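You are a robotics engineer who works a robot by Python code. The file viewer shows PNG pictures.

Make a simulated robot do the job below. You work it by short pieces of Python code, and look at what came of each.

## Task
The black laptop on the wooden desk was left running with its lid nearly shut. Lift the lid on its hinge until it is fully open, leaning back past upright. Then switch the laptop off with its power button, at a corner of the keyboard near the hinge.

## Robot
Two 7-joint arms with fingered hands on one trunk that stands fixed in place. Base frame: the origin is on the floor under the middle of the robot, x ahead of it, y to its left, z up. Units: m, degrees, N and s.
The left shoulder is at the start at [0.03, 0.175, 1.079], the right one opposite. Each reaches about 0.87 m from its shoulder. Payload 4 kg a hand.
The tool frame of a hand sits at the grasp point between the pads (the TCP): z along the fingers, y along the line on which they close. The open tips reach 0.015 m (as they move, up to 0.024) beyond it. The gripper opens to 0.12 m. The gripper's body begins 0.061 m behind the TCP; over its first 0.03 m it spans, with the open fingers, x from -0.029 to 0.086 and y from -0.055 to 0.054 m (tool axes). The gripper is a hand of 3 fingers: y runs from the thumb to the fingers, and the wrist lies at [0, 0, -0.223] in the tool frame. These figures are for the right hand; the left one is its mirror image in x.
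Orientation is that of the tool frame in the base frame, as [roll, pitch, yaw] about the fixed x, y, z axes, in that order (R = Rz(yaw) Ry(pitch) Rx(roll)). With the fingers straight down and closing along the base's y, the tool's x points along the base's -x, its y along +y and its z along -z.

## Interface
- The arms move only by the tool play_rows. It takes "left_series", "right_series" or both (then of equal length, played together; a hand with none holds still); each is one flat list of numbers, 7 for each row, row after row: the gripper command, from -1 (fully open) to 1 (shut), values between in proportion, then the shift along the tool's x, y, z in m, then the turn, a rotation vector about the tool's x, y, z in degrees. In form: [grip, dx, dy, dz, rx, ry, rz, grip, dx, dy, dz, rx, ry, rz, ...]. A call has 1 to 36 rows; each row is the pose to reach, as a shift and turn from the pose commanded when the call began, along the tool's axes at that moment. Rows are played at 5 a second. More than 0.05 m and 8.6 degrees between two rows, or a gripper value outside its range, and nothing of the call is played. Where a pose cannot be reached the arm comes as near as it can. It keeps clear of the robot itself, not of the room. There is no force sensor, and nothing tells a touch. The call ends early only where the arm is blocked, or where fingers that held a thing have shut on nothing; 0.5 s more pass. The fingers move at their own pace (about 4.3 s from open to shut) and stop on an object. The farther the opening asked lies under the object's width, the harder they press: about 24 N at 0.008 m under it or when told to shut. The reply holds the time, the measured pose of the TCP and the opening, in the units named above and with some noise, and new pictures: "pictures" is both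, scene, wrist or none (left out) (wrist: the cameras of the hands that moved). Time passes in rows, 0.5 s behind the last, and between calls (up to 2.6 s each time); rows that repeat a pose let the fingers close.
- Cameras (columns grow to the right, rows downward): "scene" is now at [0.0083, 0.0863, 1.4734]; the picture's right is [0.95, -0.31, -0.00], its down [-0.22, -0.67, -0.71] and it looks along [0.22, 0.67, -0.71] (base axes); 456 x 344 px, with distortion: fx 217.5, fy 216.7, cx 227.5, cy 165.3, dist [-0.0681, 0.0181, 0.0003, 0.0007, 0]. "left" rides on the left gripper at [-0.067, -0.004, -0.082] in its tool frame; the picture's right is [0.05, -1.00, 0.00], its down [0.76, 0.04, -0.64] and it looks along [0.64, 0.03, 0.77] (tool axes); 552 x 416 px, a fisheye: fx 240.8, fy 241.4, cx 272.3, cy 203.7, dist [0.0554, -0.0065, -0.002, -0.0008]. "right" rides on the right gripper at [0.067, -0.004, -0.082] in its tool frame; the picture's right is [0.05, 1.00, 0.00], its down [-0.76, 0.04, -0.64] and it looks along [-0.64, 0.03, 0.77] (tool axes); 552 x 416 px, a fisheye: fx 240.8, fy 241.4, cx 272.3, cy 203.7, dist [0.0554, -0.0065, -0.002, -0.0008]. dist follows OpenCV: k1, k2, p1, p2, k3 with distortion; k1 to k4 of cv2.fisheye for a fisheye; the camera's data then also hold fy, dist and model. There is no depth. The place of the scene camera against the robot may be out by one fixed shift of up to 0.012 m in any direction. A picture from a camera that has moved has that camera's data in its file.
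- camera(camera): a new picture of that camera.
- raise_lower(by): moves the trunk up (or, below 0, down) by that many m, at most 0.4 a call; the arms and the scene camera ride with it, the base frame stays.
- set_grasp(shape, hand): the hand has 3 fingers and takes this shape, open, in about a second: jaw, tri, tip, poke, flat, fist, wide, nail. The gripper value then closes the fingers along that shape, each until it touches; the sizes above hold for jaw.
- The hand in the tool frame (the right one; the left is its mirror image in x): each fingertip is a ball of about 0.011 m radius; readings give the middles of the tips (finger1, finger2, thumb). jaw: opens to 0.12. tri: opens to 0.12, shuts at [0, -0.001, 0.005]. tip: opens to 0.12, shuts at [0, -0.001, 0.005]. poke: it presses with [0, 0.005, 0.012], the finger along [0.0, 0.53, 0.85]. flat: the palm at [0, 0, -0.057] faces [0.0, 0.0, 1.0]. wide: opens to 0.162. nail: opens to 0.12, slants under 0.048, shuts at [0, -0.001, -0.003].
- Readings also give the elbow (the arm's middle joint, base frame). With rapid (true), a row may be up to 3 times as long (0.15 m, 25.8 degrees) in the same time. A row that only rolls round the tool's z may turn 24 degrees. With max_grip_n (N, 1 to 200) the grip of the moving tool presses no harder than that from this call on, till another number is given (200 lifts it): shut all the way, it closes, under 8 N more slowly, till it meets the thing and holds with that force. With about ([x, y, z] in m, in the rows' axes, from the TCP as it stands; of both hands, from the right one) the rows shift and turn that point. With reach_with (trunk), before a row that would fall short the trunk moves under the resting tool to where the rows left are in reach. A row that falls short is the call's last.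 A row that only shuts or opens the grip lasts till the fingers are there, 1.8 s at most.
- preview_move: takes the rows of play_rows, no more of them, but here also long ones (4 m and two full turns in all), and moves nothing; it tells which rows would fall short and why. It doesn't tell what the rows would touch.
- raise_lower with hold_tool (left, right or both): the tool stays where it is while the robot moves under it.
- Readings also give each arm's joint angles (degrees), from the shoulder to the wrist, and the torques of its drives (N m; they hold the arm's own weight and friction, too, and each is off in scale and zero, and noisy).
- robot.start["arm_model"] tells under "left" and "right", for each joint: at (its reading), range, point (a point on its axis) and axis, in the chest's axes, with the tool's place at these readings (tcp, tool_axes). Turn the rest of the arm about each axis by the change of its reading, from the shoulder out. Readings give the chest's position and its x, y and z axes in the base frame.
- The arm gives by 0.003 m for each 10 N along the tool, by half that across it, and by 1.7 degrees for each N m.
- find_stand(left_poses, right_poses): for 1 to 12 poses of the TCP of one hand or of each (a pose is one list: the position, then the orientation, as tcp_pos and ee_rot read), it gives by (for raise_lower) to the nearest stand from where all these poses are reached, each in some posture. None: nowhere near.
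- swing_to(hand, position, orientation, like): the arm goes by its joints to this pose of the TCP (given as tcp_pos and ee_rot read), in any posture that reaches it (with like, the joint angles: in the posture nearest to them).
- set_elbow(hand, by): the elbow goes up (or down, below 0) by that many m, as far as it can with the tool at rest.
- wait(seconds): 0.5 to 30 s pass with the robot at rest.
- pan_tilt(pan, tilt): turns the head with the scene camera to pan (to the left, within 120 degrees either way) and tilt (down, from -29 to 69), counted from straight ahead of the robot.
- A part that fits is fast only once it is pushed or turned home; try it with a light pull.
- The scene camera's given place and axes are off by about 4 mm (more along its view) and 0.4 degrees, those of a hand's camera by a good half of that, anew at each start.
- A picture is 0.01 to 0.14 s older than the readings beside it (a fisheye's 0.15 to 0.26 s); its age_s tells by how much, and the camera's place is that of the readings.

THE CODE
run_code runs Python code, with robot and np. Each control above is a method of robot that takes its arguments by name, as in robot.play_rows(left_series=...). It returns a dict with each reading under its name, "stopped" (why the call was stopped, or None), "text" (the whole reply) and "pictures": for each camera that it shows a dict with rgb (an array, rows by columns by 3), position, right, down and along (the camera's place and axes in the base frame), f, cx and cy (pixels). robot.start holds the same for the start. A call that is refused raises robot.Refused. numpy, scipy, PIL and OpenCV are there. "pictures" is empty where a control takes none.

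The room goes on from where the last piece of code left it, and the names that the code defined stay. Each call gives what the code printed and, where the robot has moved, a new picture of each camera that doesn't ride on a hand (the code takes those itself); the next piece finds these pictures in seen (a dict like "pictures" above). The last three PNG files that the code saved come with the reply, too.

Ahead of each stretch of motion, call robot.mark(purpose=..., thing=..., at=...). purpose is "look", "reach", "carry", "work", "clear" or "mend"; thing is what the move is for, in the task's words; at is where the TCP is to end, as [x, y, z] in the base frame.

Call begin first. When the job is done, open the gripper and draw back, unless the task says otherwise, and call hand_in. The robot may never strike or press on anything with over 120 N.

Request:
begin()

```text
The code runs in /workdir/runs/start0.
t: 0.0
left_tcp_pos: [0.1523, 0.5426, 1.1799]
left_ee_rot: [-179.9, 0.0, 180.0]
left_width: 0.1201
left_shape: jaw
left_fingertips: [[-0.0148, 0.071, 0.0044], [0.0154, 0.0716, 0.0046], [-0.0001, -0.0718, 0.0025]]
left_joint angles: [30.1, -12.8, -24.3, 89.7, -16.7, 85.4, 34.3]
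left_joint torques: [-0.88, -6.89, 2.06, -6.81, -0.01, 0.03, 0.03]
left_elbow: [-0.0154, 0.2823, 1.3942]
right_tcp_pos: [0.4428, 0.0597, 1.1991]
right_ee_rot: [-179.9, -0.1, -180.0]
right_width: 0.1201
right_shape: jaw
right_fingertips: [[0.0154, 0.0704, 0.0049], [-0.0148, 0.0704, 0.0051], [-0.0004, -0.0721, 0.0031]]
right_joint angles: [-34.1, 36.3, 9.7, 61.8, -20.5, 96.0, -47.1]
right_joint torques: [-4.32, -12.26, 3.03, -6.34, 0.22, 0.14, -0.04]
right_elbow: [0.2132, -0.134, 1.3558]
trunk travel left (down, up): [-0.141, 0.399]
chest position: [-0.0004, -0.0002, 1.0782]
chest axes: [[1.0, 0.0, -0.0002], [0.0, 1.0, -0.0001], [0.0002, 0.0001, 1.0]]
head pan, tilt: [72.1, 45.1]
at 0 s; pictures: scene
```

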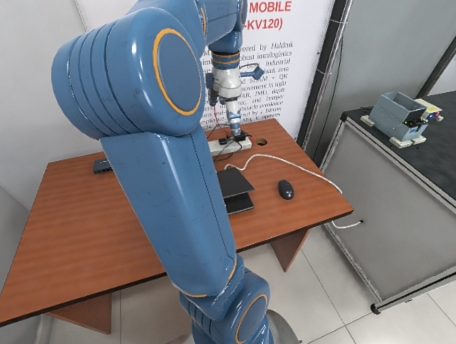

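```python
import numpy as np, cv2, json
from PIL import Image
print(robot.start.keys())
print(robot.start["arm_model"])
def save(p,name,s=2):
    im=Image.fromarray(p['rgb']); im=im.resize((im.width*s,im.height*s),Image.LANCZOS); im.save(name)
P={}
for c in ['scene','left','right']:
    r=robot.camera(camera=c)
    p=r['pictures'][c]; P[c]=p
    print(c,{k:v for k,v in p.items() if k!='rgb'})
    save(p,c+'.png',3 if c=='scene' else 2)
```

```text
dict_keys(['stopped', 'text', 't', 'left_tcp_pos', 'left_ee_rot', 'left_width', 'left_shape', 'left_fingertips', 'left_joint angles', 'left_joint torques', 'left_elbow', 'right_tcp_pos', 'right_ee_rot', 'right_width', 'right_shape', 'right_fingertips', 'right_joint angles', 'right_joint torques', 'right_elbow', 'trunk travel left (down, up)', 'chest position', 'chest axes', 'head pan, tilt', 'pictures', 'arm_model'])
{'left': {'at': [30.1, -12.79, -24.29, 89.66, -16.72, 85.44, 34.29], 'range': [[-129.0, 129.0], [-84.0, 118.0], [-147.0, 147.0], [2.0, 147.0], [-164.0, 164.0], [-115.0, 115.0], [-172.0, 172.0]], 'point': [[0.0298, 0.1201, -0.1501], [0.0298, 0.1749, 0.0002], [0.0106, 0.1979, 0.0955], [-0.0138, 0.2811, 0.3147], [0.0344, 0.3702, 0.3412], [0.1517, 0.5422, 0.3246], [0.1517, 0.5422, 0.2546]], 'axis': [[-0.0002, 0.3428, 0.9394], [-0.5014, 0.8127, -0.2967], [0.1917, -0.2301, -0.9541], [-0.8041, 0.5206, -0.2871], [-0.5616, -0.8236, 0.0796], [-0.8262, 0.5634, -0.0002], [-0.0002, 0.0001, 1.0]], 'slides': [False, False, False, False, False, False, False], 'tcp': [0.1518, 0.5422, 0.102], 'tool_axes': [[-1.0, 0.0, -0.0002], [0.0, 1.0, -0.0001], [0.0002, -0.0001, -1.0]]}, 'right': {'at': [-34.06, 36.27, 9.71, 61.85, -20.45, 96.01, -47.09], 'range': [[-129.0, 129.0], [-84.0, 118.0], [-147.0, 147.0], [2.0, 147.0], [-164.0, 164.0],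 [-115.0, 115.0], [-172.0, 172.0]], 'point': [[0.0298, -0.1202, -0.1501], [0.0298, -0.1751, 0.0002], [0.0787, -0.1716, 0.0872], [0.2131, -0.1366, 0.2776], [0.2907, -0.0816, 0.3215], [0.4428, 0.0598, 0.3434], [0.4429, 0.0598, 0.2734]], 'axis': [[0.0002, 0.343, -0.9394], [-0.5601, 0.7782, 0.284], [0.4899, 0.0347, 0.8711], [-0.6648, 0.6613, 0.3475], [0.7284, 0.677, 0.105], [-0.6808, 0.7325, 0.0], [0.0002, 0.0001, -1.0]], 'slides': [False, False, False, False, False, False, False], 'tcp': [0.4429, 0.0598, 0.1208], 'tool_axes': [[-1.0, 0.0, -0.0002], [0.0, 1.0, 0.0001], [0.0002, 0.0001, -1.0]]}}
scene {'position': array([0.0083, 0.0863, 1.4734]), 'right': array([ 9.514e-01, -3.081e-01, -2.000e-04]), 'down': array([-0.2182, -0.6735, -0.7062]), 'along': array([ 0.2174,  0.6719, -0.708 ]), 'f': 217.5, 'cx': 227.5, 'cy': 165.3, 'fy': 216.7, 'dist': array([-0.0681,  0.0181,  0.0003,  0.0007,  0.    ]), 'model': 'radial', 'age_s': 0.019}
left {'position': array([0.22  , 0.5388, 1.2631]), 'right': array([-5.460e-02, -9.985e-01,  7.000e-04]), 'down': array([-0.7646,  0.0423,  0.6431]), 'along': array([-0.6421,  0.0346, -0.7658]), 'f': 240.8, 'cx': 272.3, 'cy': 203.7, 'fy': 241.4, 'dist': array([ 0.0554, -0.0065, -0.002 , -0.0008]), 'model': 'fisheye', 'age_s': 0.177}
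right {'position': array([0.3767, 0.0564, 1.2807]), 'right': array([-5.460e-02,  9.985e-01,  5.000e-04]), 'down': array([0.7649, 0.0415, 0.6427]), 'along': array([ 0.6418,  0.0355, -0.7661]), 'f': 240.8, 'cx': 272.3, 'cy': 203.7, 'fy': 241.4, 'dist': array([ 0.0554, -0.0065, -0.002 , -0.0008]), 'model': 'fisheye', 'age_s': 0.254}
at 0 s; pictures: scene.png, left.png, right.png
```

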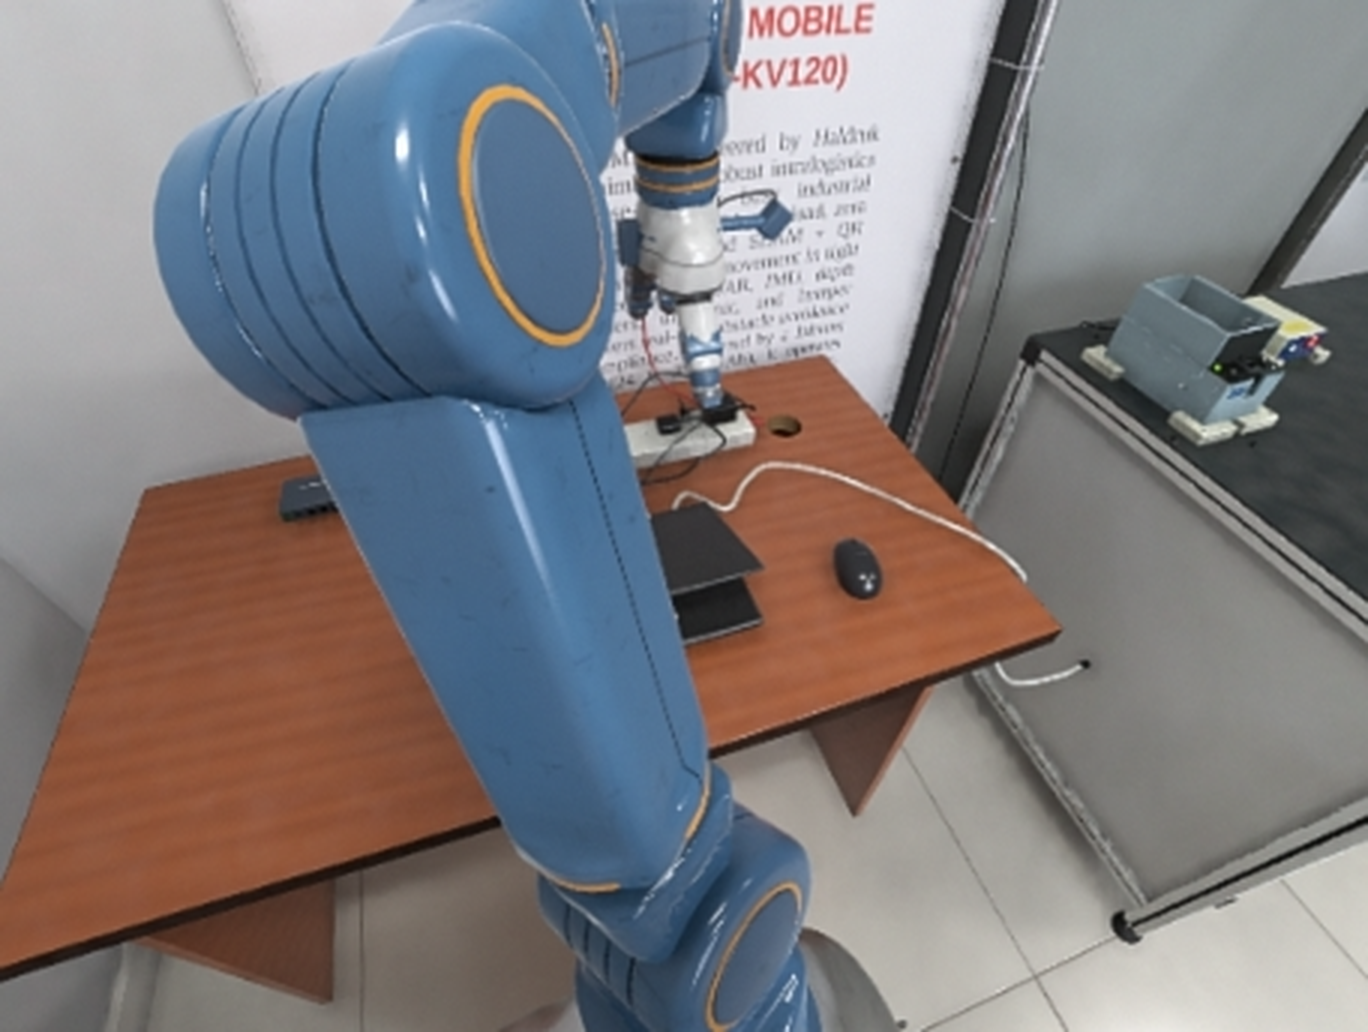

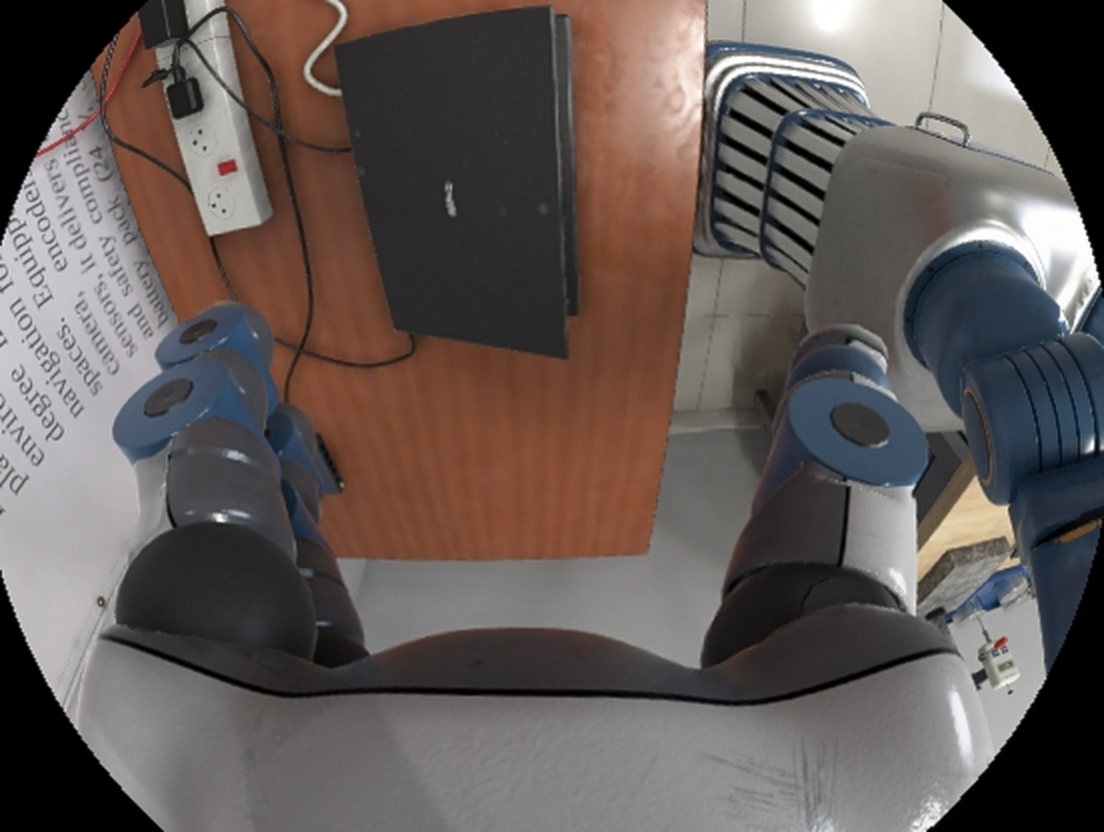

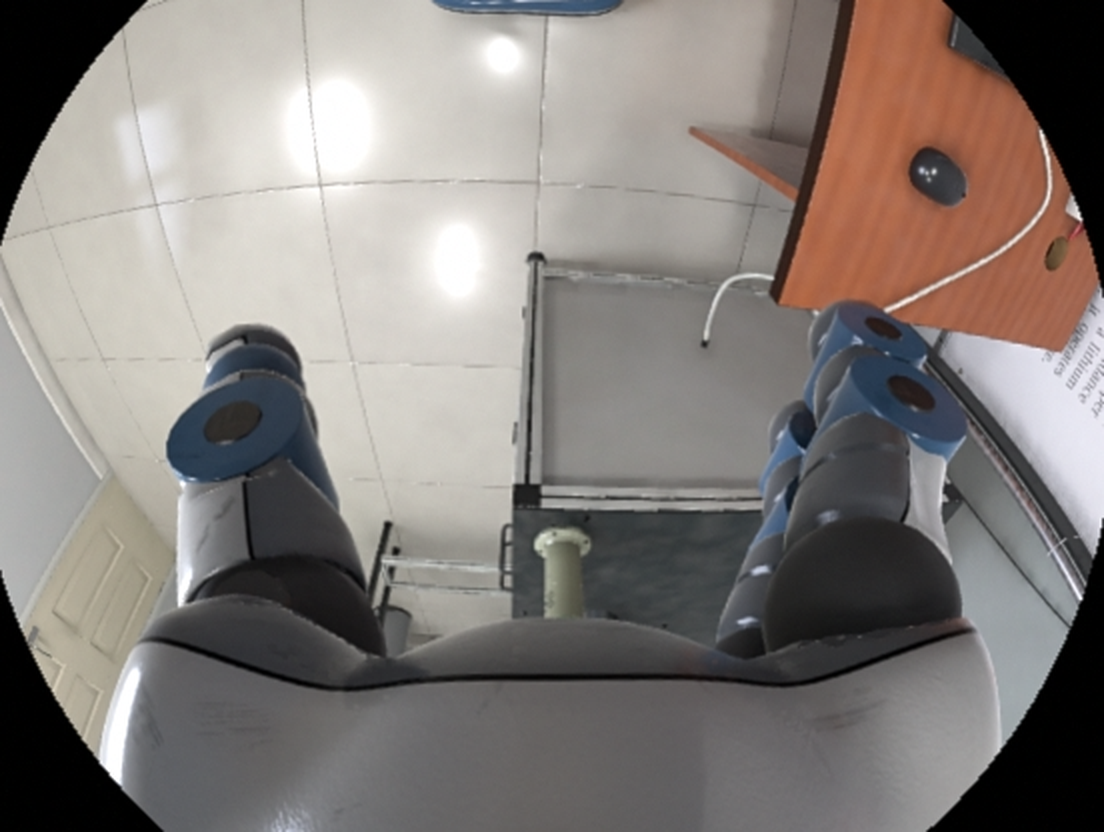

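```python
from scipy.spatial.transform import Rotation as Rot
from PIL import ImageDraw
def KD(p): return np.array([[p['f'],0,p['cx']],[0,p['fy'],p['cy']],[0,0,1.]]), np.array(p['dist'],float)
def Rc(p): 
    M=np.array([p['right'],p['down'],p['along']]).T
    u,s,vt=np.linalg.svd(M); return u@vt
def ray(p,uv):
    K,D=KD(p); a=np.array(uv,float).reshape(1,1,2)
    n=(cv2.fisheye.undistortPoints(a,K,D) if p['model']=='fisheye' else cv2.undistortPoints(a,K,D)).ravel()
    d=Rc(p)@np.array([n[0],n[1],1.]); return np.array(p['position']),d/np.linalg.norm(d)
def proj(p,X):
    K,D=KD(p); X=np.atleast_2d(np.array(X,float)); Xc=(X-p['position'])@Rc(p)
    if p['model']=='fisheye':
        r=np.hypot(Xc[:,0],Xc[:,1]); th=np.arctan2(r,Xc[:,2]); td=th*(1+D[0]*th**2+D[1]*th**4+D[2]*th**6+D[3]*th**8)
        s=td/np.maximum(r,1e-9)
        return np.c_[K[0,0]*Xc[:,0]*s+K[0,2],K[1,1]*Xc[:,1]*s+K[1,2]]
    return cv2.projectPoints(Xc.reshape(-1,1,3),np.zeros(3),np.zeros(3),K,D)[0].reshape(-1,2)
def tri(obs):
    A=np.zeros((3,3));b=np.zeros(3);rs=[]
    for p,uv in obs:
        o,d=ray(p,uv);M=np.eye(3)-np.outer(d,d);A+=M;b+=M@o;rs.append((o,d))
    X=np.linalg.solve(A,b)
    return X,[float(np.linalg.norm(np.cross(X-o,d))) for o,d in rs]
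def onz(p,uv,z):
    o,d=ray(p,uv);return o+d*(z-o[2])/d[2]
def crop(p,box,name,s=8,gamma=1.0,pts=None,step=10):
    x0,y0,x1,y1=box
    a=p['rgb'][y0:y1,x0:x1].astype(float)/255
    a=(a**gamma*255).astype(np.uint8)
    im=Image.fromarray(a).resize(((x1-x0)*s,(y1-y0)*s),Image.BICUBIC)
    d=ImageDraw.Draw(im)
    for x in range((x0//step+1)*step,x1,step):
        d.line([((x-x0+.5)*s,0),((x-x0+.5)*s,8)],fill='yellow'); d.text(((x-x0+.5)*s+2,8),str(x),fill='yellow')
    for y in range((y0//step+1)*step,y1,step):
        d.line([(0,(y-y0+.5)*s),(8,(y-y0+.5)*s)],fill='yellow'); d.text((10,(y-y0+.5)*s-4),str(y),fill='yellow')
    if pts is not None:
        for u,v in pts:
            cx,cy=(u-x0+.5)*s,(v-y0+.5)*s; d.ellipse([cx-2,cy-2,cx+2,cy+2],outline='lime')
    im.save(name)
def avgpic(c,n=6):
    ps=[robot.camera(camera=c)['pictures'][c] for i in range(n)]
    p=dict(ps[-1]); p['rgb']=np.mean([q['rgb'] for q in ps],0).round().astype(np.uint8)
    for k in ['position','right','down','along']: p[k]=np.mean([q[k] for q in ps],0)
    return p
P0={c:avgpic(c) for c in ['scene','left','right']}
crop(P0['scene'],(200,130,320,230),'a.png',10,0.6)
crop(P0['left'],(150,0,310,190),'b.png',6,0.6)
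crop(P0['right'],(440,0,552,110),'c.png',9,0.6)
```

```text
at 0 s; pictures: a.png, b.png, c.png
```

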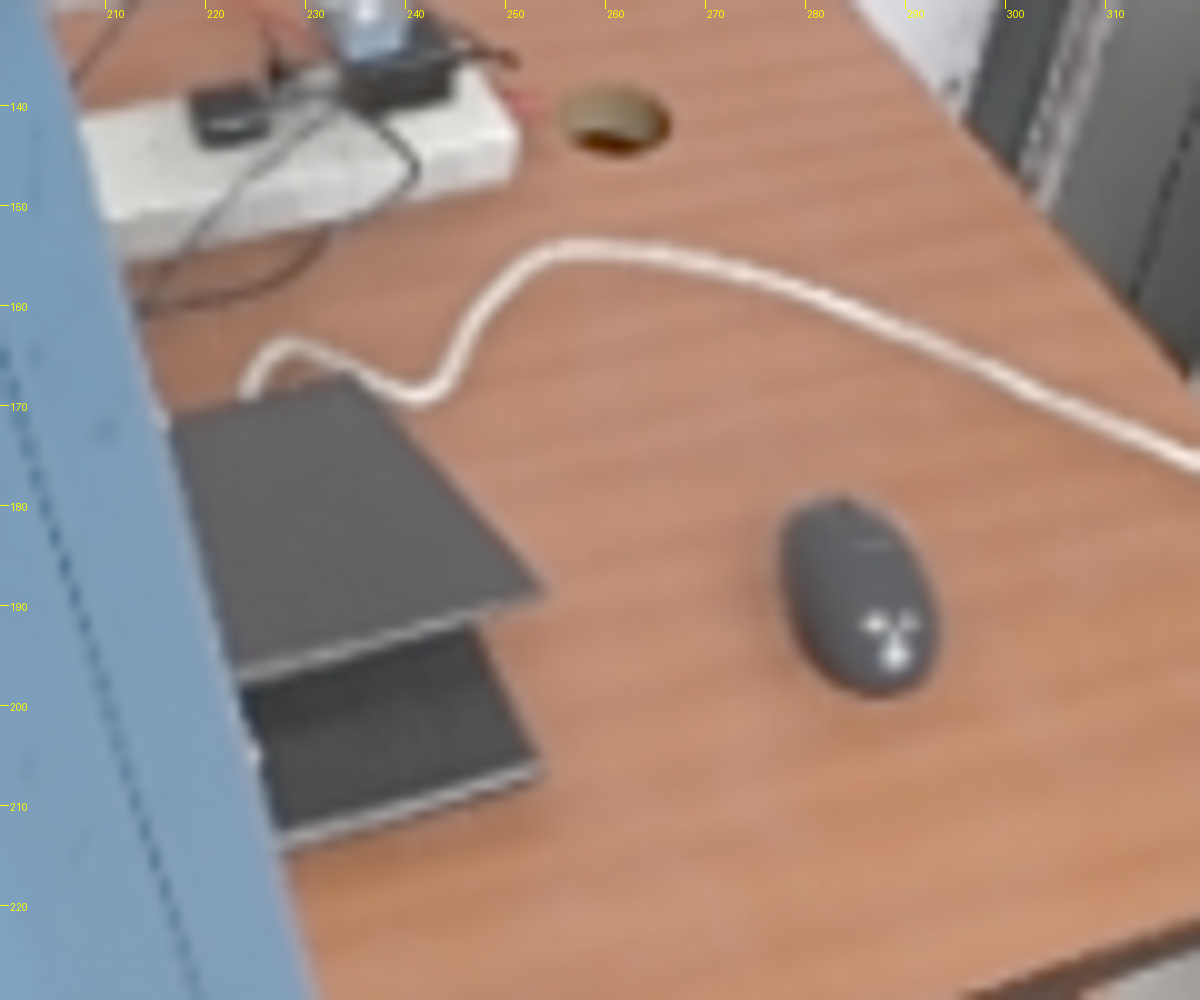

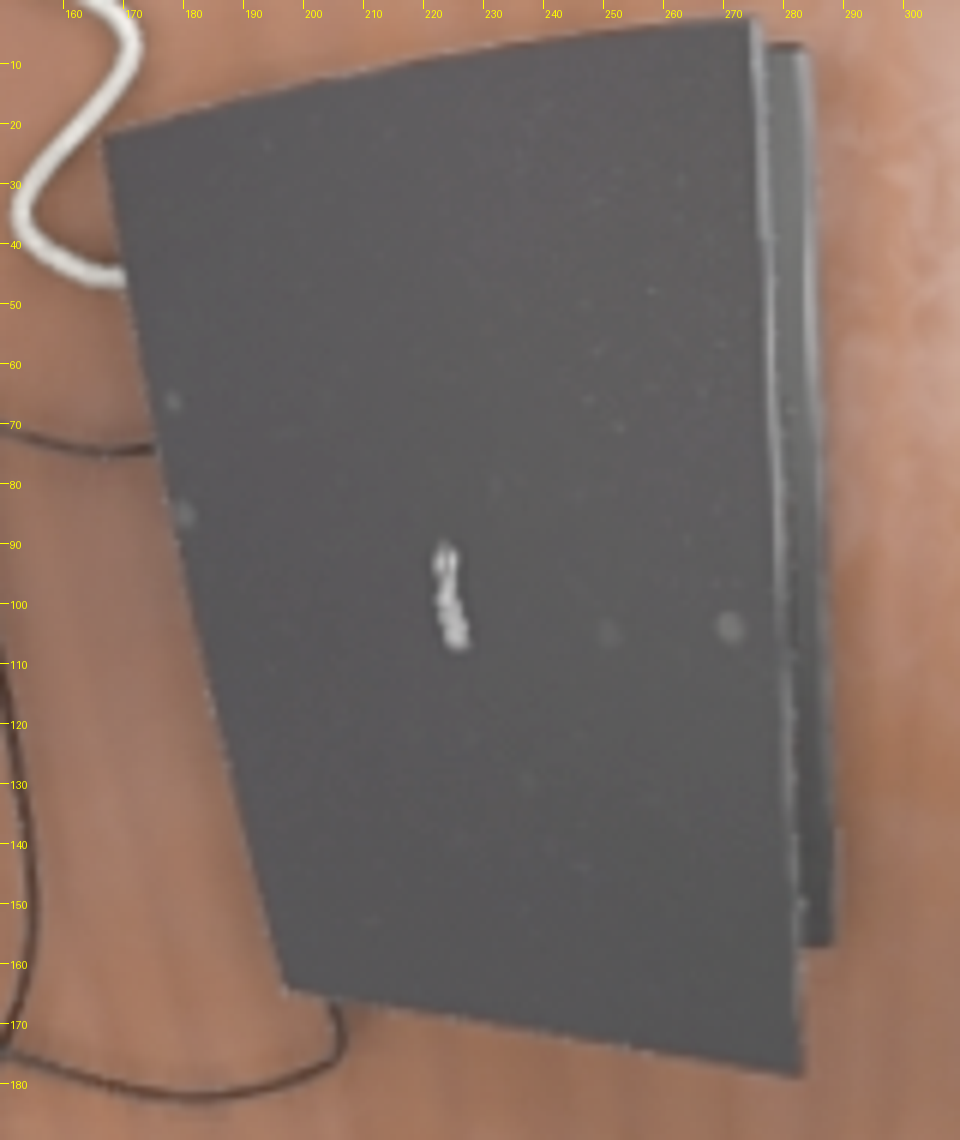

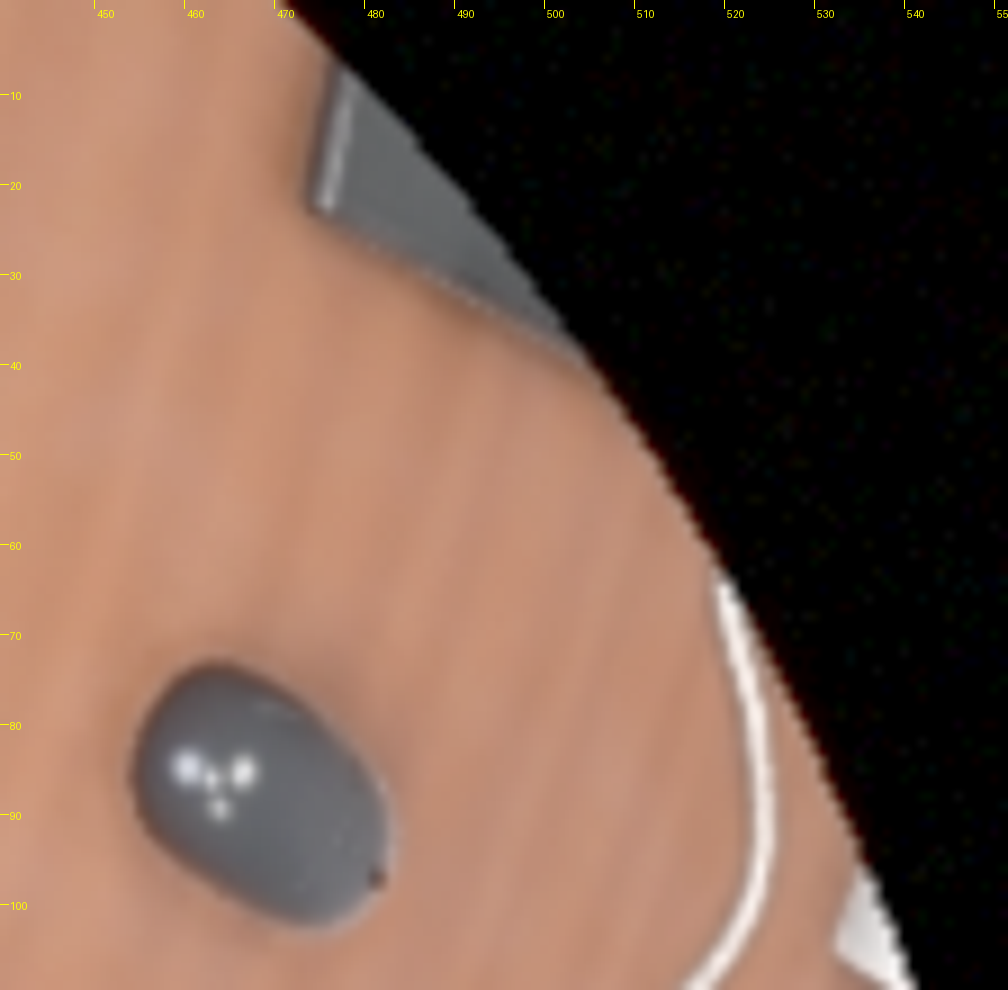

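```python
np.set_printoptions(precision=4,suppress=True)
S,L,Rr=P0['scene'],P0['left'],P0['right']
print('lid front right top',tri([(S,(253.8,188.3)),(L,(274.7,2.5))]))
print('lid rear right',tri([(S,(234.3,166.7)),(L,(166.8,22.3))]))
print('base front right',tri([(S,(253.3,205.5)),(L,(283,6.8))]))
print('base front right b',tri([(S,(253.5,207.3)),(Rr,(473.7,23))]))
print('mouse',tri([(S,(285.3,189)),(Rr,(468.7,88))]))
print('desk corner',tri([(S,(353.5,209.5)),(Rr,(388.5,151.5))]))
print('desk corner far',tri([(S,(274,117.5)),(Rr,(531,174))]))
print('hole',tri([(S,(261.2,141.6)),(Rr,(528.5,126.5))]))
for z in [0.84,0.85,0.86,0.87,0.88]:
    print(z,onz(L,(274.7,2.5),z),onz(L,(282.7,179),z))
for z in [0.76,0.77,0.78,0.79]:
    print(z,onz(L,(166.8,22.3),z),onz(L,(197,164.3),z),onz(L,(283,6.8),z),onz(L,(288,157),z))
```

```text
lid front right top (array([0.2602, 0.5343, 0.8483]), [0.005070867438249657, 0.005070867438249628])
lid rear right (array([0.2606, 0.7443, 0.7573]), [0.006138856665096562, 0.006138856665096585])
base front right (array([0.2604, 0.5184, 0.7594]), [0.005624251903450012, 0.005624251903450019])
base front right b (array([0.2538, 0.5143, 0.7538]), [0.0009916922635061325, 0.0009916922635060926])
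mouse (array([0.4146, 0.5539, 0.7563]), [0.0028203075437776602, 0.0028203075437774096])
desk corner (array([0.6318, 0.3802, 0.7455]), [0.003025152766502487, 0.003025152766502632])
desk corner far (array([0.6228, 1.0741, 0.7485]), [0.00353472500225503, 0.0035347250022547717])
hole (array([0.4528, 0.8837, 0.7527]), [0.0001601617595620334, 0.00016016175956197503])
0.84 [0.2659 0.5323 0.84  ] [-0.0679  0.5322  0.84  ]
0.85 [0.2648 0.5325 0.85  ] [-0.0611  0.5323  0.85  ]
0.86 [0.2637 0.5326 0.86  ] [-0.0543  0.5325  0.86  ]
0.87 [0.2626 0.5328 0.87  ] [-0.0475  0.5326  0.87  ]
0.88 [0.2615 0.5329 0.88  ] [-0.0407  0.5328  0.88  ]
0.76 [0.2658 0.7403 0.76  ] [-0.0648  0.7406  0.76  ] [0.2656 0.5163 0.76  ] [-0.0599  0.5165  0.76  ]
0.77 [0.2649 0.7363 0.77  ] [-0.0591  0.7366  0.77  ] [0.2647 0.5168 0.77  ] [-0.0544  0.5169  0.77  ]
0.78 [0.264  0.7323 0.78  ] [-0.0534  0.7326  0.78  ] [0.2638 0.5172 0.78  ] [-0.0488  0.5174  0.78  ]
0.79 [0.2631 0.7283 0.79  ] [-0.0478  0.7286  0.79  ] [0.2629 0.5177 0.79  ] [-0.0432  0.5178  0.79  ]
at 0 s; pictures: none, as the robot has not moved
```

```python
AM=robot.start['arm_model']['left']
def fk(q,chest=np.array([0,0,1.0782])):
    T=np.eye(4); pts=[]
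    for i in range(7):
        p=np.array(AM['point'][i]);a=np.array(AM['axis'][i]);a=a/np.linalg.norm(a)
        pts.append(T[:3,:3]@p+T[:3,3]+chest)
        R=Rot.from_rotvec(a*np.radians(q[i]-AM['at'][i])).as_matrix()
        Ti=np.eye(4);Ti[:3,:3]=R;Ti[:3,3]=p-R@p;T=T@Ti
    return T[:3,:3]@np.array(AM['tcp'])+T[:3,3]+chest, T[:3,:3]@np.array(AM['tool_axes']).T, np.array(pts)
def Rp(phi,yaw=0):
    f=np.radians(phi)
    return Rot.from_euler('z',yaw,degrees=True).as_matrix()@np.array([[-1,0,0],[0,np.sin(f),np.cos(f)],[0,np.cos(f),-np.sin(f)]]).T
def eul(R): return Rot.from_matrix(R).as_euler('xyz',degrees=True)
def pose(r): return np.array(r['left_tcp_pos']),Rot.from_euler('xyz',r['left_ee_rot'],degrees=True).as_matrix()
def rows(p0,R0,poses,g=-1):
    out=[]
    for p,R in poses:
        out+= [g]+list(R0.T@(np.array(p)-p0))+list(Rot.from_matrix(R0.T@R).as_rotvec(degrees=True))
    return [float(x) for x in out]
p0,R0=pose(robot.start)
H=np.array([0.102,0.735,0.762])
def arc(th,r=0.2,off=0.012):
    t=np.radians(th); u=np.array([0,-np.cos(t),np.sin(t)]); n=np.array([0,-np.sin(t),-np.cos(t)])
    return H+r*u+off*n
for phi in [25,35,45]:
    ps=[(np.array([0.102,0.49,0.85]),Rp(phi)),(arc(19),Rp(phi))]+[(arc(t),Rp(phi+(60-phi)*(t-20)/115)) for t in [35,50,70,90,110,135]]
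    r=robot.preview_move(left_series=rows(p0,R0,ps))
    print(phi,r['text'])
    print(robot.find_stand(left_poses=[list(map(float,list(p)+list(eul(R)))) for p,R in ps])['text'])
```

```text
25 left hand would fall short: row 1, 2, 3, 4 (row 1: joint 4 at its end (1 is at the shoulder); short by 0.156 m and 29.0 degrees; another posture of the arm reaches the last pose; with reach_with the robot looks for a place from which the rows are in reach)
left fingertips at the last pose, as now bent (base frame): [[0.117, 0.932, 0.945], [0.087, 0.932, 0.945], [0.102, 0.807, 0.875]]
by: 0.1
35 left hand would fall short: row 1, 2, 3, 4 (row 1: joint 4 at its end (1 is at the shoulder); short by 0.14 m and 23.0 degrees; another posture of the arm reaches the last pose; with reach_with the robot looks for a place from which the rows are in reach)
left fingertips at the last pose, as now bent (base frame): [[0.117, 0.932, 0.945], [0.087, 0.932, 0.945], [0.102, 0.807, 0.875]]
by: 0.2
45 left hand would fall short: row 1, 2, 3 (row 1: joint 4 at its end (1 is at the shoulder); short by 0.119 m and 16.0 degrees; another posture of the arm reaches the last pose; with reach_with the robot looks for a place from which the rows are in reach)
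left fingertips at the last pose, as now bent (base frame): [[0.117, 0.932, 0.945], [0.087, 0.932, 0.945], [0.102, 0.807, 0.875]]
by: 0.2
at 0 s; pictures: scene
```

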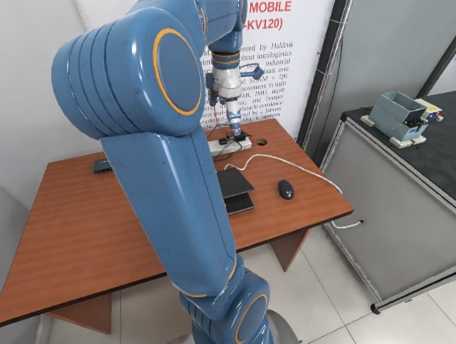

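```python
from scipy.optimize import least_squares
q0=np.array(AM['at']); lo=np.array(AM['range'])[:,0]; hi=np.array(AM['range'])[:,1]
for j4 in [2,10,30,90,130,140,147]:
    q=q0.copy();q[3]=j4;_,_,pt=fk(q);print(j4,np.linalg.norm(pt[5]-pt[1]))
def ik(p,R,qs,dz=0,w=2e-5):
    ch=np.array([0,0,1.0782+dz])
    def f(q):
        a,B,_=fk(q,ch); return np.r_[a-p,0.2*Rot.from_matrix(B.T@R).as_rotvec(),w*(q-qs)]
    s=least_squares(f,np.clip(qs,lo+1.01,hi-1.01),bounds=(lo+1,hi-1)); return s.x,np.linalg.norm(s.fun[:6]),fk(s.x,ch)[2]
rng=np.random.default_rng(0)
for dz in [0,0.1,0.15,0.2]:
  for phi,yaw in [(25,0),(40,0),(25,45),(25,-45),(35,-30),(35,30)]:
    p=np.array([0.102,0.50,0.84]);R=Rp(phi,yaw)
    w=p-0.223*R[:,2]; d=np.linalg.norm(w-np.array([0.03,0.175,1.078+dz]))
    q,e,pt=ik(p,R,np.array([30,0,-24,130,-16,-60,34.]),dz)
    print(dz,phi,yaw,round(d,3),q.round(0),round(e,4),pt[3])
```

```text
2 0.6412098312730774
10 0.6438910541972457
30 0.6369004503286724
90 0.5037925094173097
130 0.33651698739623154
140 0.2875406744154786
147 0.2519822529867125
0 25 0 0.202 [ 34.  59. -25. 146.  45. -91.  30.] 0.0444 [0.2726 0.3935 1.1516]
0 40 0 0.195 [ 32.  34. -31. 146.  35. -54.   9.] 0.0535 [0.1988 0.3833 1.2787]
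0 25 45 0.316 [ 36.  41. -11. 134.  88. -72.   9.] 0.0 [0.2251 0.3931 1.2407]
0 25 -45 0.243 [  73.   48.  -37.  146.  -54. -106.   -4.] 0.0102 [0.0853 0.4903 1.1761]
0 35 -30 0.201 [ 70.  41. -35. 146. -44. -89.   7.] 0.0462 [0.093  0.473  1.2171]
0 35 30 0.258 [ 29.  35. -22. 146.  66. -61.  15.] 0.0 [0.215  0.3731 1.2746]
0.1 25 0 0.282 [ 46.  70. -20. 141.  33. -99.  32.] 0.0 [0.2466 0.43   1.1736]
0.1 40 0 0.259 [ 44.  58. -25. 146.  20. -80.  29.] 0.0 [0.2341 0.4321 1.2432]
0.1 25 45 0.373 [ 43.  59.  -7. 122.  83. -74.  16.] 0.0 [0.2478 0.4223 1.2364]
0.1 25 -45 0.312 [  70.   69.  -34.  135.  -38. -114.   -1.] 0.0 [0.1224 0.496  1.1574]
0.1 35 -30 0.269 [  60.   64.  -32.  144.  -18. -102.   11.] 0.0 [0.1679 0.4794 1.196 ]
0.1 35 30 0.314 [ 37.  56. -17. 135.  61. -64.  26.] 0.0 [0.2575 0.4051 1.2635]
0.15 25 0 0.326 [ 49.  77. -18. 132.  34. -99.  30.] 0.0 [0.2396 0.4307 1.1773]
0.15 40 0 0.298 [ 47.  67. -22. 138.  22. -81.  29.] 0.0 [0.2365 0.4381 1.2395]
0.15 25 45 0.407 [ 47.  68.  -5. 114.  81. -76.  17.] 0.0 [0.2454 0.431  1.2345]
0.15 25 -45 0.353 [  69.   78.  -32.  126.  -32. -114.    2.] 0.0 [0.1289 0.4869 1.158 ]
0.15 35 -30 0.31 [  61.   72.  -29.  135.  -14. -102.   12.] 0.0 [0.1724 0.476  1.1949]
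0.15 35 30 0.349 [ 42.  64. -15. 127.  60. -66.  27.] 0.0 [0.2594 0.4165 1.2605]
0.2 25 0 0.372 [ 52.  84. -16. 122.  33. -98.  28.] 0.0 [0.2286 0.4276 1.1849]
0.2 40 0 0.34 [ 50.  75. -20. 129.  23. -81.  29.] 0.0 [0.2327 0.4386 1.2413]
0.2 25 45 0.444 [ 51.  76.  -2. 106.  78. -78.  16.] 0.0 [0.236  0.4348 1.2334]
0.2 25 -45 0.395 [  69.   86.  -31.  117.  -27. -112.    4.] 0.0 [0.1304 0.4732 1.1642]
0.2 35 -30 0.353 [  62.   80.  -28.  126.  -10. -101.   13.] 0.0 [0.1718 0.4678 1.2   ]
0.2 35 30 0.388 [ 46.  72. -12. 119.  60. -68.  26.] 0.0 [0.2529 0.4238 1.2599]
at 0 s; pictures: none, as the robot has not moved
```

```python
robot.mark(purpose="reach",thing="laptop lid",at=[0.102,0.55,0.825])
r=robot.set_grasp(shape='poke',hand='left'); print(r['text'])
L1=avgpic('left',3);S1=avgpic('scene',3)
save(L1,'a.png',2); crop(S1,(195,50,275,150),'b.png',10)
```

```text
t: 1.6
left_tcp_pos: [0.1523, 0.5426, 1.1799]
left_ee_rot: [-179.9, 0.0, 180.0]
left_width: 0.0001
left_shape: poke
left_fingertips: [[-0.0158, 0.0263, -0.015], [0.0147, 0.0255, -0.015], [-0.0002, -0.0019, 0.0019]]
left_joint angles: [30.1, -12.8, -24.3, 89.7, -16.7, 85.4, 34.3]
left_joint torques: [-0.75, -6.95, 2.07, -6.85, -0.05, -0.03, 0.02]
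left_elbow: [-0.0154, 0.2823, 1.3942]
right_tcp_pos: [0.4428, 0.0597, 1.1991]
right_ee_rot: [-179.9, -0.1, -180.0]
right_width: 0.1201
right_shape: jaw
right_fingertips: [[0.0154, 0.0704, 0.0049], [-0.0148, 0.0704, 0.0051], [-0.0004, -0.0721, 0.0031]]
right_joint angles: [-34.1, 36.3, 9.7, 61.9, -20.5, 96.0, -47.1]
right_joint torques: [-4.31, -11.88, 2.85, -5.75, 0.26, 0.08, 0.01]
right_elbow: [0.2132, -0.134, 1.3558]
trunk travel left (down, up): [-0.141, 0.399]
chest position: [-0.0004, -0.0002, 1.0782]
chest axes: [[1.0, 0.0, -0.0002], [0.0, 1.0, -0.0001], [0.0002, 0.0001, 1.0]]
head pan, tilt: [72.1, 45.1]
at 2 s; pictures: scene, a.png, b.png
```

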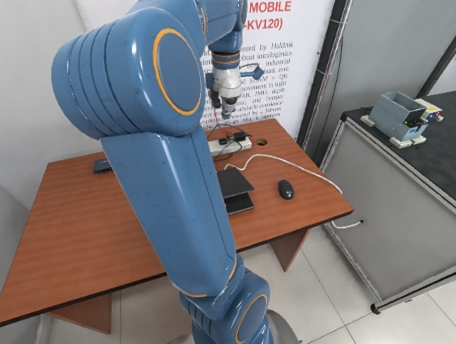

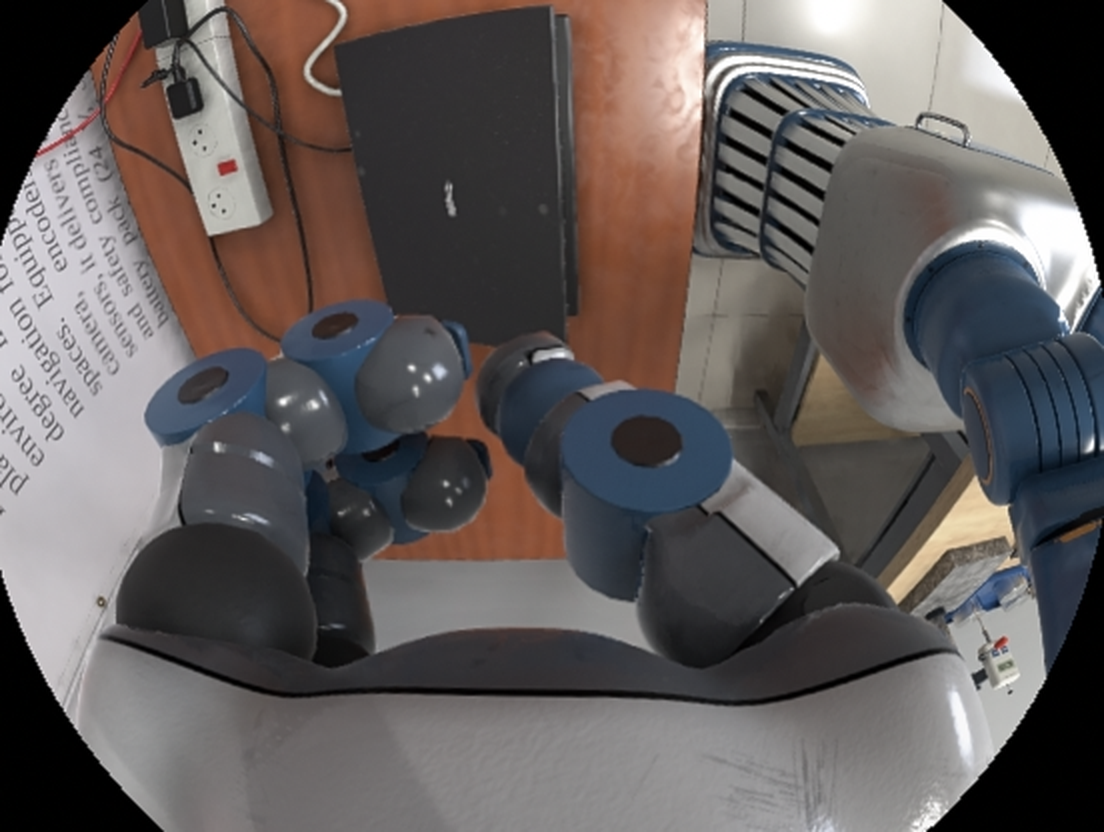

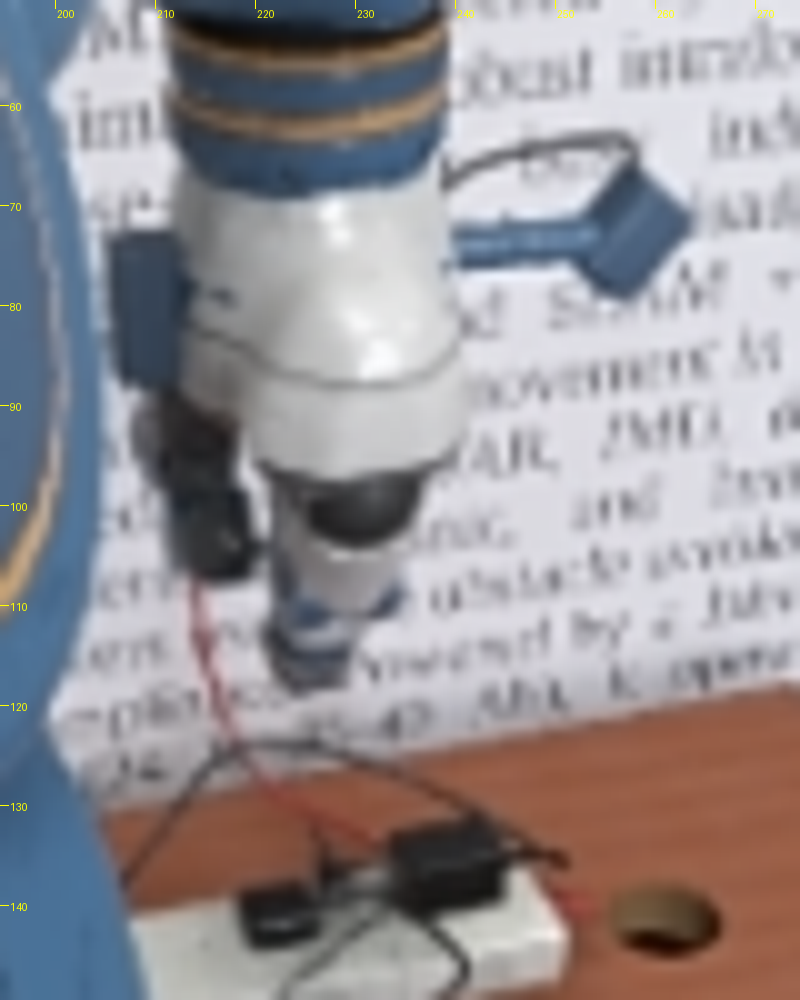

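```python
def Rr_(phi,yaw=0):
    f=np.radians(phi)
    return Rot.from_euler('z',yaw,degrees=True).as_matrix()@np.array([[0,-np.sin(f),-np.cos(f)],[-1,0,0],[0,np.cos(f),-np.sin(f)]]).T
for dz in [0.1,0.13,0.16]:
  for yaw in [0,15]:
    print('dz',dz,'yaw',yaw)
    q=np.array([49,77,-18,132,34,-99,120.])
    ps=[([0.125,0.485,0.825],Rr_(22,yaw)),([0.125,0.545,0.80],Rr_(22,yaw)),([0.115,0.62,0.925],Rr_(30,yaw)),([0.11,0.724,0.962],Rr_(35,yaw)),([0.105,0.87,0.91],Rr_(45,yaw)),([-0.04,0.71,0.775],Rr_(75,0)),([0.24,0.71,0.775],Rr_(75,0))]
    for p,R in ps:
        q,e,pt=ik(np.array(p),R,q,dz); print(p,q.round(0),round(e,4),pt[3])
for yaw in [0,15]:
    ps=[([0.125,0.485,0.825],Rr_(22,yaw)),([0.125,0.545,0.80],Rr_(22,yaw)),([0.115,0.62,0.925],Rr_(30,yaw)),([0.11,0.724,0.962],Rr_(35,yaw)),([0.105,0.87,0.91],Rr_(45,yaw)),([-0.04,0.71,0.775],Rr_(75,0)),([0.24,0.71,0.775],Rr_(75,0))]
    print(robot.find_stand(left_poses=[list(map(float,list(p)+list(eul(R)))) for p,R in ps])['text'])
```

```text
dz 0.1 yaw 0
[0.125, 0.485, 0.825] [  45.   74.  -14.  137.   40. -103.  120.] 0.0 [0.2554 0.4206 1.1501]
[0.125, 0.545, 0.8] [ 48.  73. -19. 127.  33. -93. 116.] 0.0 [0.24   0.4343 1.154 ]
[0.115, 0.62, 0.925] [ 47.  39. -30. 137.  16. -67. 106.] 0.0 [0.1778 0.4286 1.3391]
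[0.11, 0.724, 0.962] [ 51.  31. -33. 119.   8. -39. 102.] 0.0 [0.1399 0.4234 1.3739]
[0.105, 0.87, 0.91] [ 72.  47. -17.  74.   3.  -5. 101.] 0.0 [0.1013 0.4864 1.2783]
[-0.04, 0.71, 0.775] [103.  51.   8.  86.  -2.   9.  83.] 0.0 [-0.0275  0.4955  1.2563]
[0.24, 0.71, 0.775] [ 57.  57. -18.  74.   0.  18. 117.] 0.0 [0.1818 0.4684 1.2318]
dz 0.1 yaw 15
[0.125, 0.485, 0.825] [ 47.  70.  -5. 132.  55. -96. 116.] 0.0 [0.2503 0.4268 1.174 ]
[0.125, 0.545, 0.8] [ 50.  69. -10. 122.  49. -88. 110.] 0.0 [0.2328 0.4411 1.1724]
[0.115, 0.62, 0.925] [ 52.  37. -15. 132.  40. -65.  94.] 0.0 [0.1628 0.4327 1.3455]
[0.11, 0.724, 0.962] [ 56.  30. -19. 115.  42. -40.  79.] 0.0 [0.1314 0.4274 1.3733]
[0.105, 0.87, 0.91] [ 53.  57. -49.  70.  43.   6.  95.] 0.0 [0.183  0.4656 1.2424]
[-0.04, 0.71, 0.775] [97. 50. -2. 86. 32. 10. 53.] 0.0 [-0.0036  0.4989  1.2561]
[0.24, 0.71, 0.775] [ 50.  60. -32.  74.  31.  20.  94.] 0.0 [0.2116 0.4523 1.2242]
dz 0.13 yaw 0
[0.125, 0.485, 0.825] [  47.   79.  -14.  131.   40. -102.  119.] 0.0 [0.253  0.4182 1.1528]
[0.125, 0.545, 0.8] [ 49.  78. -19. 121.  34. -93. 115.] 0.0 [0.238  0.4318 1.1557]
[0.115, 0.62, 0.925] [ 48.  46. -29. 134.  17. -70. 108.] 0.0 [0.191  0.4392 1.3358]
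[0.11, 0.724, 0.962] [ 52.  37. -32. 118.   8. -42. 105.] 0.0 [0.1515 0.4369 1.3777]
[0.105, 0.87, 0.91] [ 73.  51. -17.  72.   1.  -6. 104.] 0.0 [0.104  0.4924 1.2846]
[-0.04, 0.71, 0.775] [103.  55.   8.  82.  -6.   8.  85.] 0.0 [-0.03    0.5004  1.2592]
[0.24, 0.71, 0.775] [ 59.  62. -17.  70.  -1.  17. 119.] 0.0 [0.181  0.4725 1.2346]
dz 0.13 yaw 15
[0.125, 0.485, 0.825] [ 48.  74.  -5. 127.  54. -96. 115.] 0.0 [0.2485 0.4262 1.1748]
[0.125, 0.545, 0.8] [ 51.  74. -10. 117.  48. -88. 109.] 0.0 [0.2315 0.4398 1.1731]
[0.115, 0.62, 0.925] [ 53.  43. -14. 129.  40. -67.  97.] 0.0 [0.1734 0.4446 1.3452]
[0.11, 0.724, 0.962] [ 57.  35. -19. 114.  40. -42.  83.] 0.0 [0.14   0.4409 1.3793]
[0.105, 0.87, 0.91] [ 55.  61. -47.  67.  43.   4.  97.] 0.0 [0.1811 0.4707 1.2498]
[-0.04, 0.71, 0.775] [98. 55.  1. 82. 27.  9. 56.] 0.0 [-0.0104  0.5034  1.2594]
[0.24, 0.71, 0.775] [ 52.  64. -30.  70.  29.  19.  97.] 0.0 [0.2079 0.4578 1.2283]
dz 0.16 yaw 0
[0.125, 0.485, 0.825] [  48.   83.  -13.  125.   40. -101.  118.] 0.0 [0.2492 0.4143 1.1569]
[0.125, 0.545, 0.8] [ 50.  82. -18. 116.  34. -92. 114.] 0.0 [0.2342 0.4278 1.1586]
[0.115, 0.62, 0.925] [ 49.  52. -28. 130.  18. -71. 110.] 0.0 [0.2003 0.4471 1.3329]
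[0.11, 0.724, 0.962] [ 53.  42. -31. 115.   8. -45. 107.] 0.0 [0.1609 0.4484 1.3801]
[0.105, 0.87, 0.91] [ 73.  56. -18.  69.   0.  -8. 106.] 0.0 [0.1063 0.4969 1.2891]
[-0.04, 0.71, 0.775] [102.  60.   8.  78.  -8.   7.  87.] 0.0 [-0.0311  0.5034  1.2609]
[0.24, 0.71, 0.775] [ 60.  67. -16.  65.  -3.  17. 120.] 0.0 [0.1797 0.4743 1.2356]
dz 0.16 yaw 15
[0.125, 0.485, 0.825] [ 49.  79.  -5. 121.  53. -95. 114.] 0.0 [0.2452 0.4238 1.1769]
[0.125, 0.545, 0.8] [ 52.  79.  -9. 111.  48. -87. 109.] 0.0 [0.2285 0.4367 1.1746]
[0.115, 0.62, 0.925] [ 54.  48. -14. 126.  39. -68.  99.] 0.0 [0.1814 0.454  1.3444]
[0.11, 0.724, 0.962] [ 58.  40. -18. 111.  38. -44.  86.] 0.0 [0.147  0.4528 1.3838]
[0.105, 0.87, 0.91] [ 77.  57.  -3.  64.  83. -20.  26.] 0.0001 [0.0954 0.5004 1.2814]
[-0.04, 0.71, 0.775] [ 89.  61. -14.  78.  67.  15.  26.] 0.0 [0.0272 0.5093 1.2559]
[0.24, 0.71, 0.775] [ 47.  74. -44.  65.  57.  24.  80.] 0.0 [0.234  0.4391 1.214 ]
by: 0.1
by: 0.0
at 2 s; pictures: scene
```

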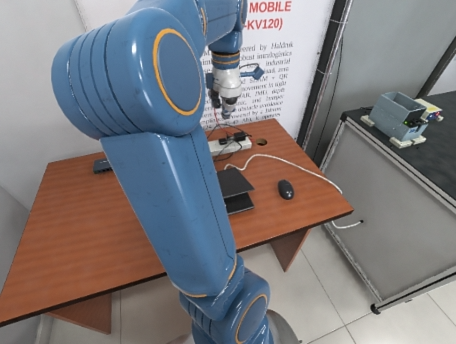

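```python
robot.mark(purpose="reach",thing="laptop lid",at=[0.125,0.485,0.825])
r=robot.raise_lower(by=0.14,hold_tool='left'); print(r['text'])
cur=r
from scipy.spatial.transform import Slerp
def bez(pts,s):
    pts=[np.array(p,float) for p in pts]
    while len(pts)>1: pts=[a*(1-s)+b*s for a,b in zip(pts[:-1],pts[1:])]
    return pts[0]
def ease(n,a=0.25):
    t=(np.arange(n)+.5)/n; v=np.minimum(1,np.minimum(t,1-t)/a); return np.cumsum(v)/v.sum()
def path(pts,Ra,Rb,n):
    sl=Slerp([0,1],Rot.from_matrix([Ra,Rb]))
    return [(bez(pts,s),sl(min(1,s)).as_matrix()) for s in ease(n)]
def steps(p0,R0,ps):
    a=[(p0,R0)]+ps
    return max(np.linalg.norm(x[0]-y[0]) for x,y in zip(a[:-1],a[1:])),max(np.degrees(Rot.from_matrix(x[1].T@y[1]).magnitude()) for x,y in zip(a[:-1],a[1:]))
p0,R0=pose(cur)
ps=path([p0,[0.16,0.54,1.03],[0.125,0.475,0.92],[0.125,0.485,0.825]],R0,Rr_(22),20)
print(steps(p0,R0,ps))
q=np.array(cur['left_joint angles'])
for p,R in ps:
    q,e,pt=ik(p,R,q,0.14);print(p,q.round(0),round(e,4),pt[3])
print(robot.preview_move(left_series=rows(p0,R0,ps))['text'])
S2=avgpic('scene');save(S2,'a.png',3)
```

```text
t: 4.2
left_tcp_pos: [0.1521, 0.5426, 1.1797]
left_ee_rot: [-179.9, -0.1, 180.0]
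left_width: 0.0001
left_shape: poke
left_fingertips: [[-0.0153, 0.0262, -0.0169], [0.0153, 0.0277, -0.0184], [-0.0002, -0.0019, 0.0019]]
left_joint angles: [32.1, -7.3, -31.0, 109.5, -14.6, 59.4, 32.1]
left_joint torques: [-1.36, -8.54, 1.75, -6.78, -0.13, 0.11, 0.06]
left_elbow: [0.0086, 0.2976, 1.5295]
right_tcp_pos: [0.4426, 0.0602, 1.338]
right_ee_rot: [-179.9, -0.1, -180.0]
right_width: 0.1201
right_shape: jaw
right_fingertips: [[0.0154, 0.0704, 0.0049], [-0.0148, 0.0704, 0.0051], [-0.0004, -0.0721, 0.0031]]
right_joint angles: [-33.9, 36.3, 9.9, 61.9, -20.6, 96.0, -47.0]
right_joint torques: [-4.69, -11.15, 3.4, -6.21, 0.24, 0.2, -0.05]
right_elbow: [0.2122, -0.14, 1.4954]
trunk travel left (down, up): [-0.281, 0.259]
chest position: [0.0002, -0.0004, 1.2189]
chest axes: [[1.0, 0.0, -0.0003], [0.0, 1.0, -0.0001], [0.0003, 0.0001, 1.0]]
head pan, tilt: [72.1, 45.1]
(np.float64(0.027347859537787227), np.float64(7.221293669035589))
[0.1523 0.5425 1.1767] [ 32.  -7. -31. 110. -15.  58.  32.] 0.0 [0.0103 0.2986 1.5289]
[0.1526 0.5423 1.1678] [ 33.  -7. -31. 112. -14.  55.  34.] 0.0 [0.009  0.2979 1.5291]
[0.1531 0.5415 1.1532] [ 33.  -8. -32. 115. -14.  49.  36.] 0.0 [0.0074 0.297  1.5294]
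[0.1533 0.5398 1.1331] [ 34.  -8. -32. 120. -14.  41.  39.] 0.0 [0.0064 0.2964 1.5295]
[0.1528 0.5367 1.108 ] [ 35.  -7. -33. 126. -14.  30.  43.] 0.0 [0.008  0.2974 1.5292]
[0.1516 0.5323 1.0811] [ 37.  -6. -33. 133. -14.  17.  47.] 0.0 [0.0146 0.3021 1.5277]
[0.1497 0.5271 1.055 ] [ 36.  -3. -36. 139. -10.   3.  48.] 0.0 [0.0269 0.3124 1.5237]
[0.1473 0.5213 1.0298] [ 40.   2. -35. 144. -18. -12.  62.] 0.0 [0.0487 0.3289 1.5151]
[0.1445 0.5152 1.0054] [ 44.   9. -33. 146. -18. -24.  68.] 0.0089 [0.0759 0.353  1.4981]
[0.1415 0.5091 0.9818] [ 47.  17. -31. 146. -17. -34.  73.] 0.0228 [0.1024 0.3805 1.4725]
[0.1384 0.5031 0.959 ] [ 50.  26. -28. 146. -12. -46.  77.] 0.0329 [0.1299 0.4094 1.4354]
[0.1353 0.4975 0.9368] [ 52.  39. -25. 146.  -4. -64.  81.] 0.0363 [0.1623 0.4376 1.3781]
[0.1323 0.4925 0.9152] [ 52.  52. -21. 146.   6. -84.  87.] 0.028 [0.1937 0.4531 1.3069]
[0.1297 0.4885 0.8943] [ 53.  59. -17. 146.  13. -95.  93.] 0.0108 [0.2043 0.457  1.2641]
[0.1276 0.4856 0.8739] [  55.   65.  -13.  144.   18. -101.   98.] 0.0 [0.2036 0.4608 1.2309]
[0.1261 0.4842 0.8559] [  57.   70.   -9.  139.   23. -105.  101.] 0.0 [0.2009 0.462  1.198 ]
[0.1254 0.484  0.8423] [  59.   74.   -6.  135.   27. -108.  104.] 0.0 [0.1971 0.4617 1.1754]
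[0.1251 0.4844 0.8326] [  60.   76.   -5.  132.   29. -109.  105.] 0.0 [0.1939 0.461  1.1608]
[0.125  0.4848 0.8269] [  60.   78.   -4.  130.   30. -110.  106.] 0.0 [0.1919 0.4604 1.1525]
[0.125 0.485 0.825] [  61.   78.   -3.  129.   31. -110.  106.] 0.0 [0.1911 0.4602 1.1498]
left hand would fall short: row 9, 10, 11, 12, 13, 14, 15, 16, 17, 18, 19, 20 (row 9: joint 4 at its end (1 is at the shoulder); short by 0.009 m and 3.0 degrees; another posture of the arm reaches the last pose; with reach_with the robot looks for a place from which the rows are in reach)
left fingertips at the last pose, as now bent (base frame): [[0.098, 0.475, 0.846], [0.098, 0.464, 0.818], [0.127, 0.487, 0.825]]
at 4 s; pictures: scene, a.png
```

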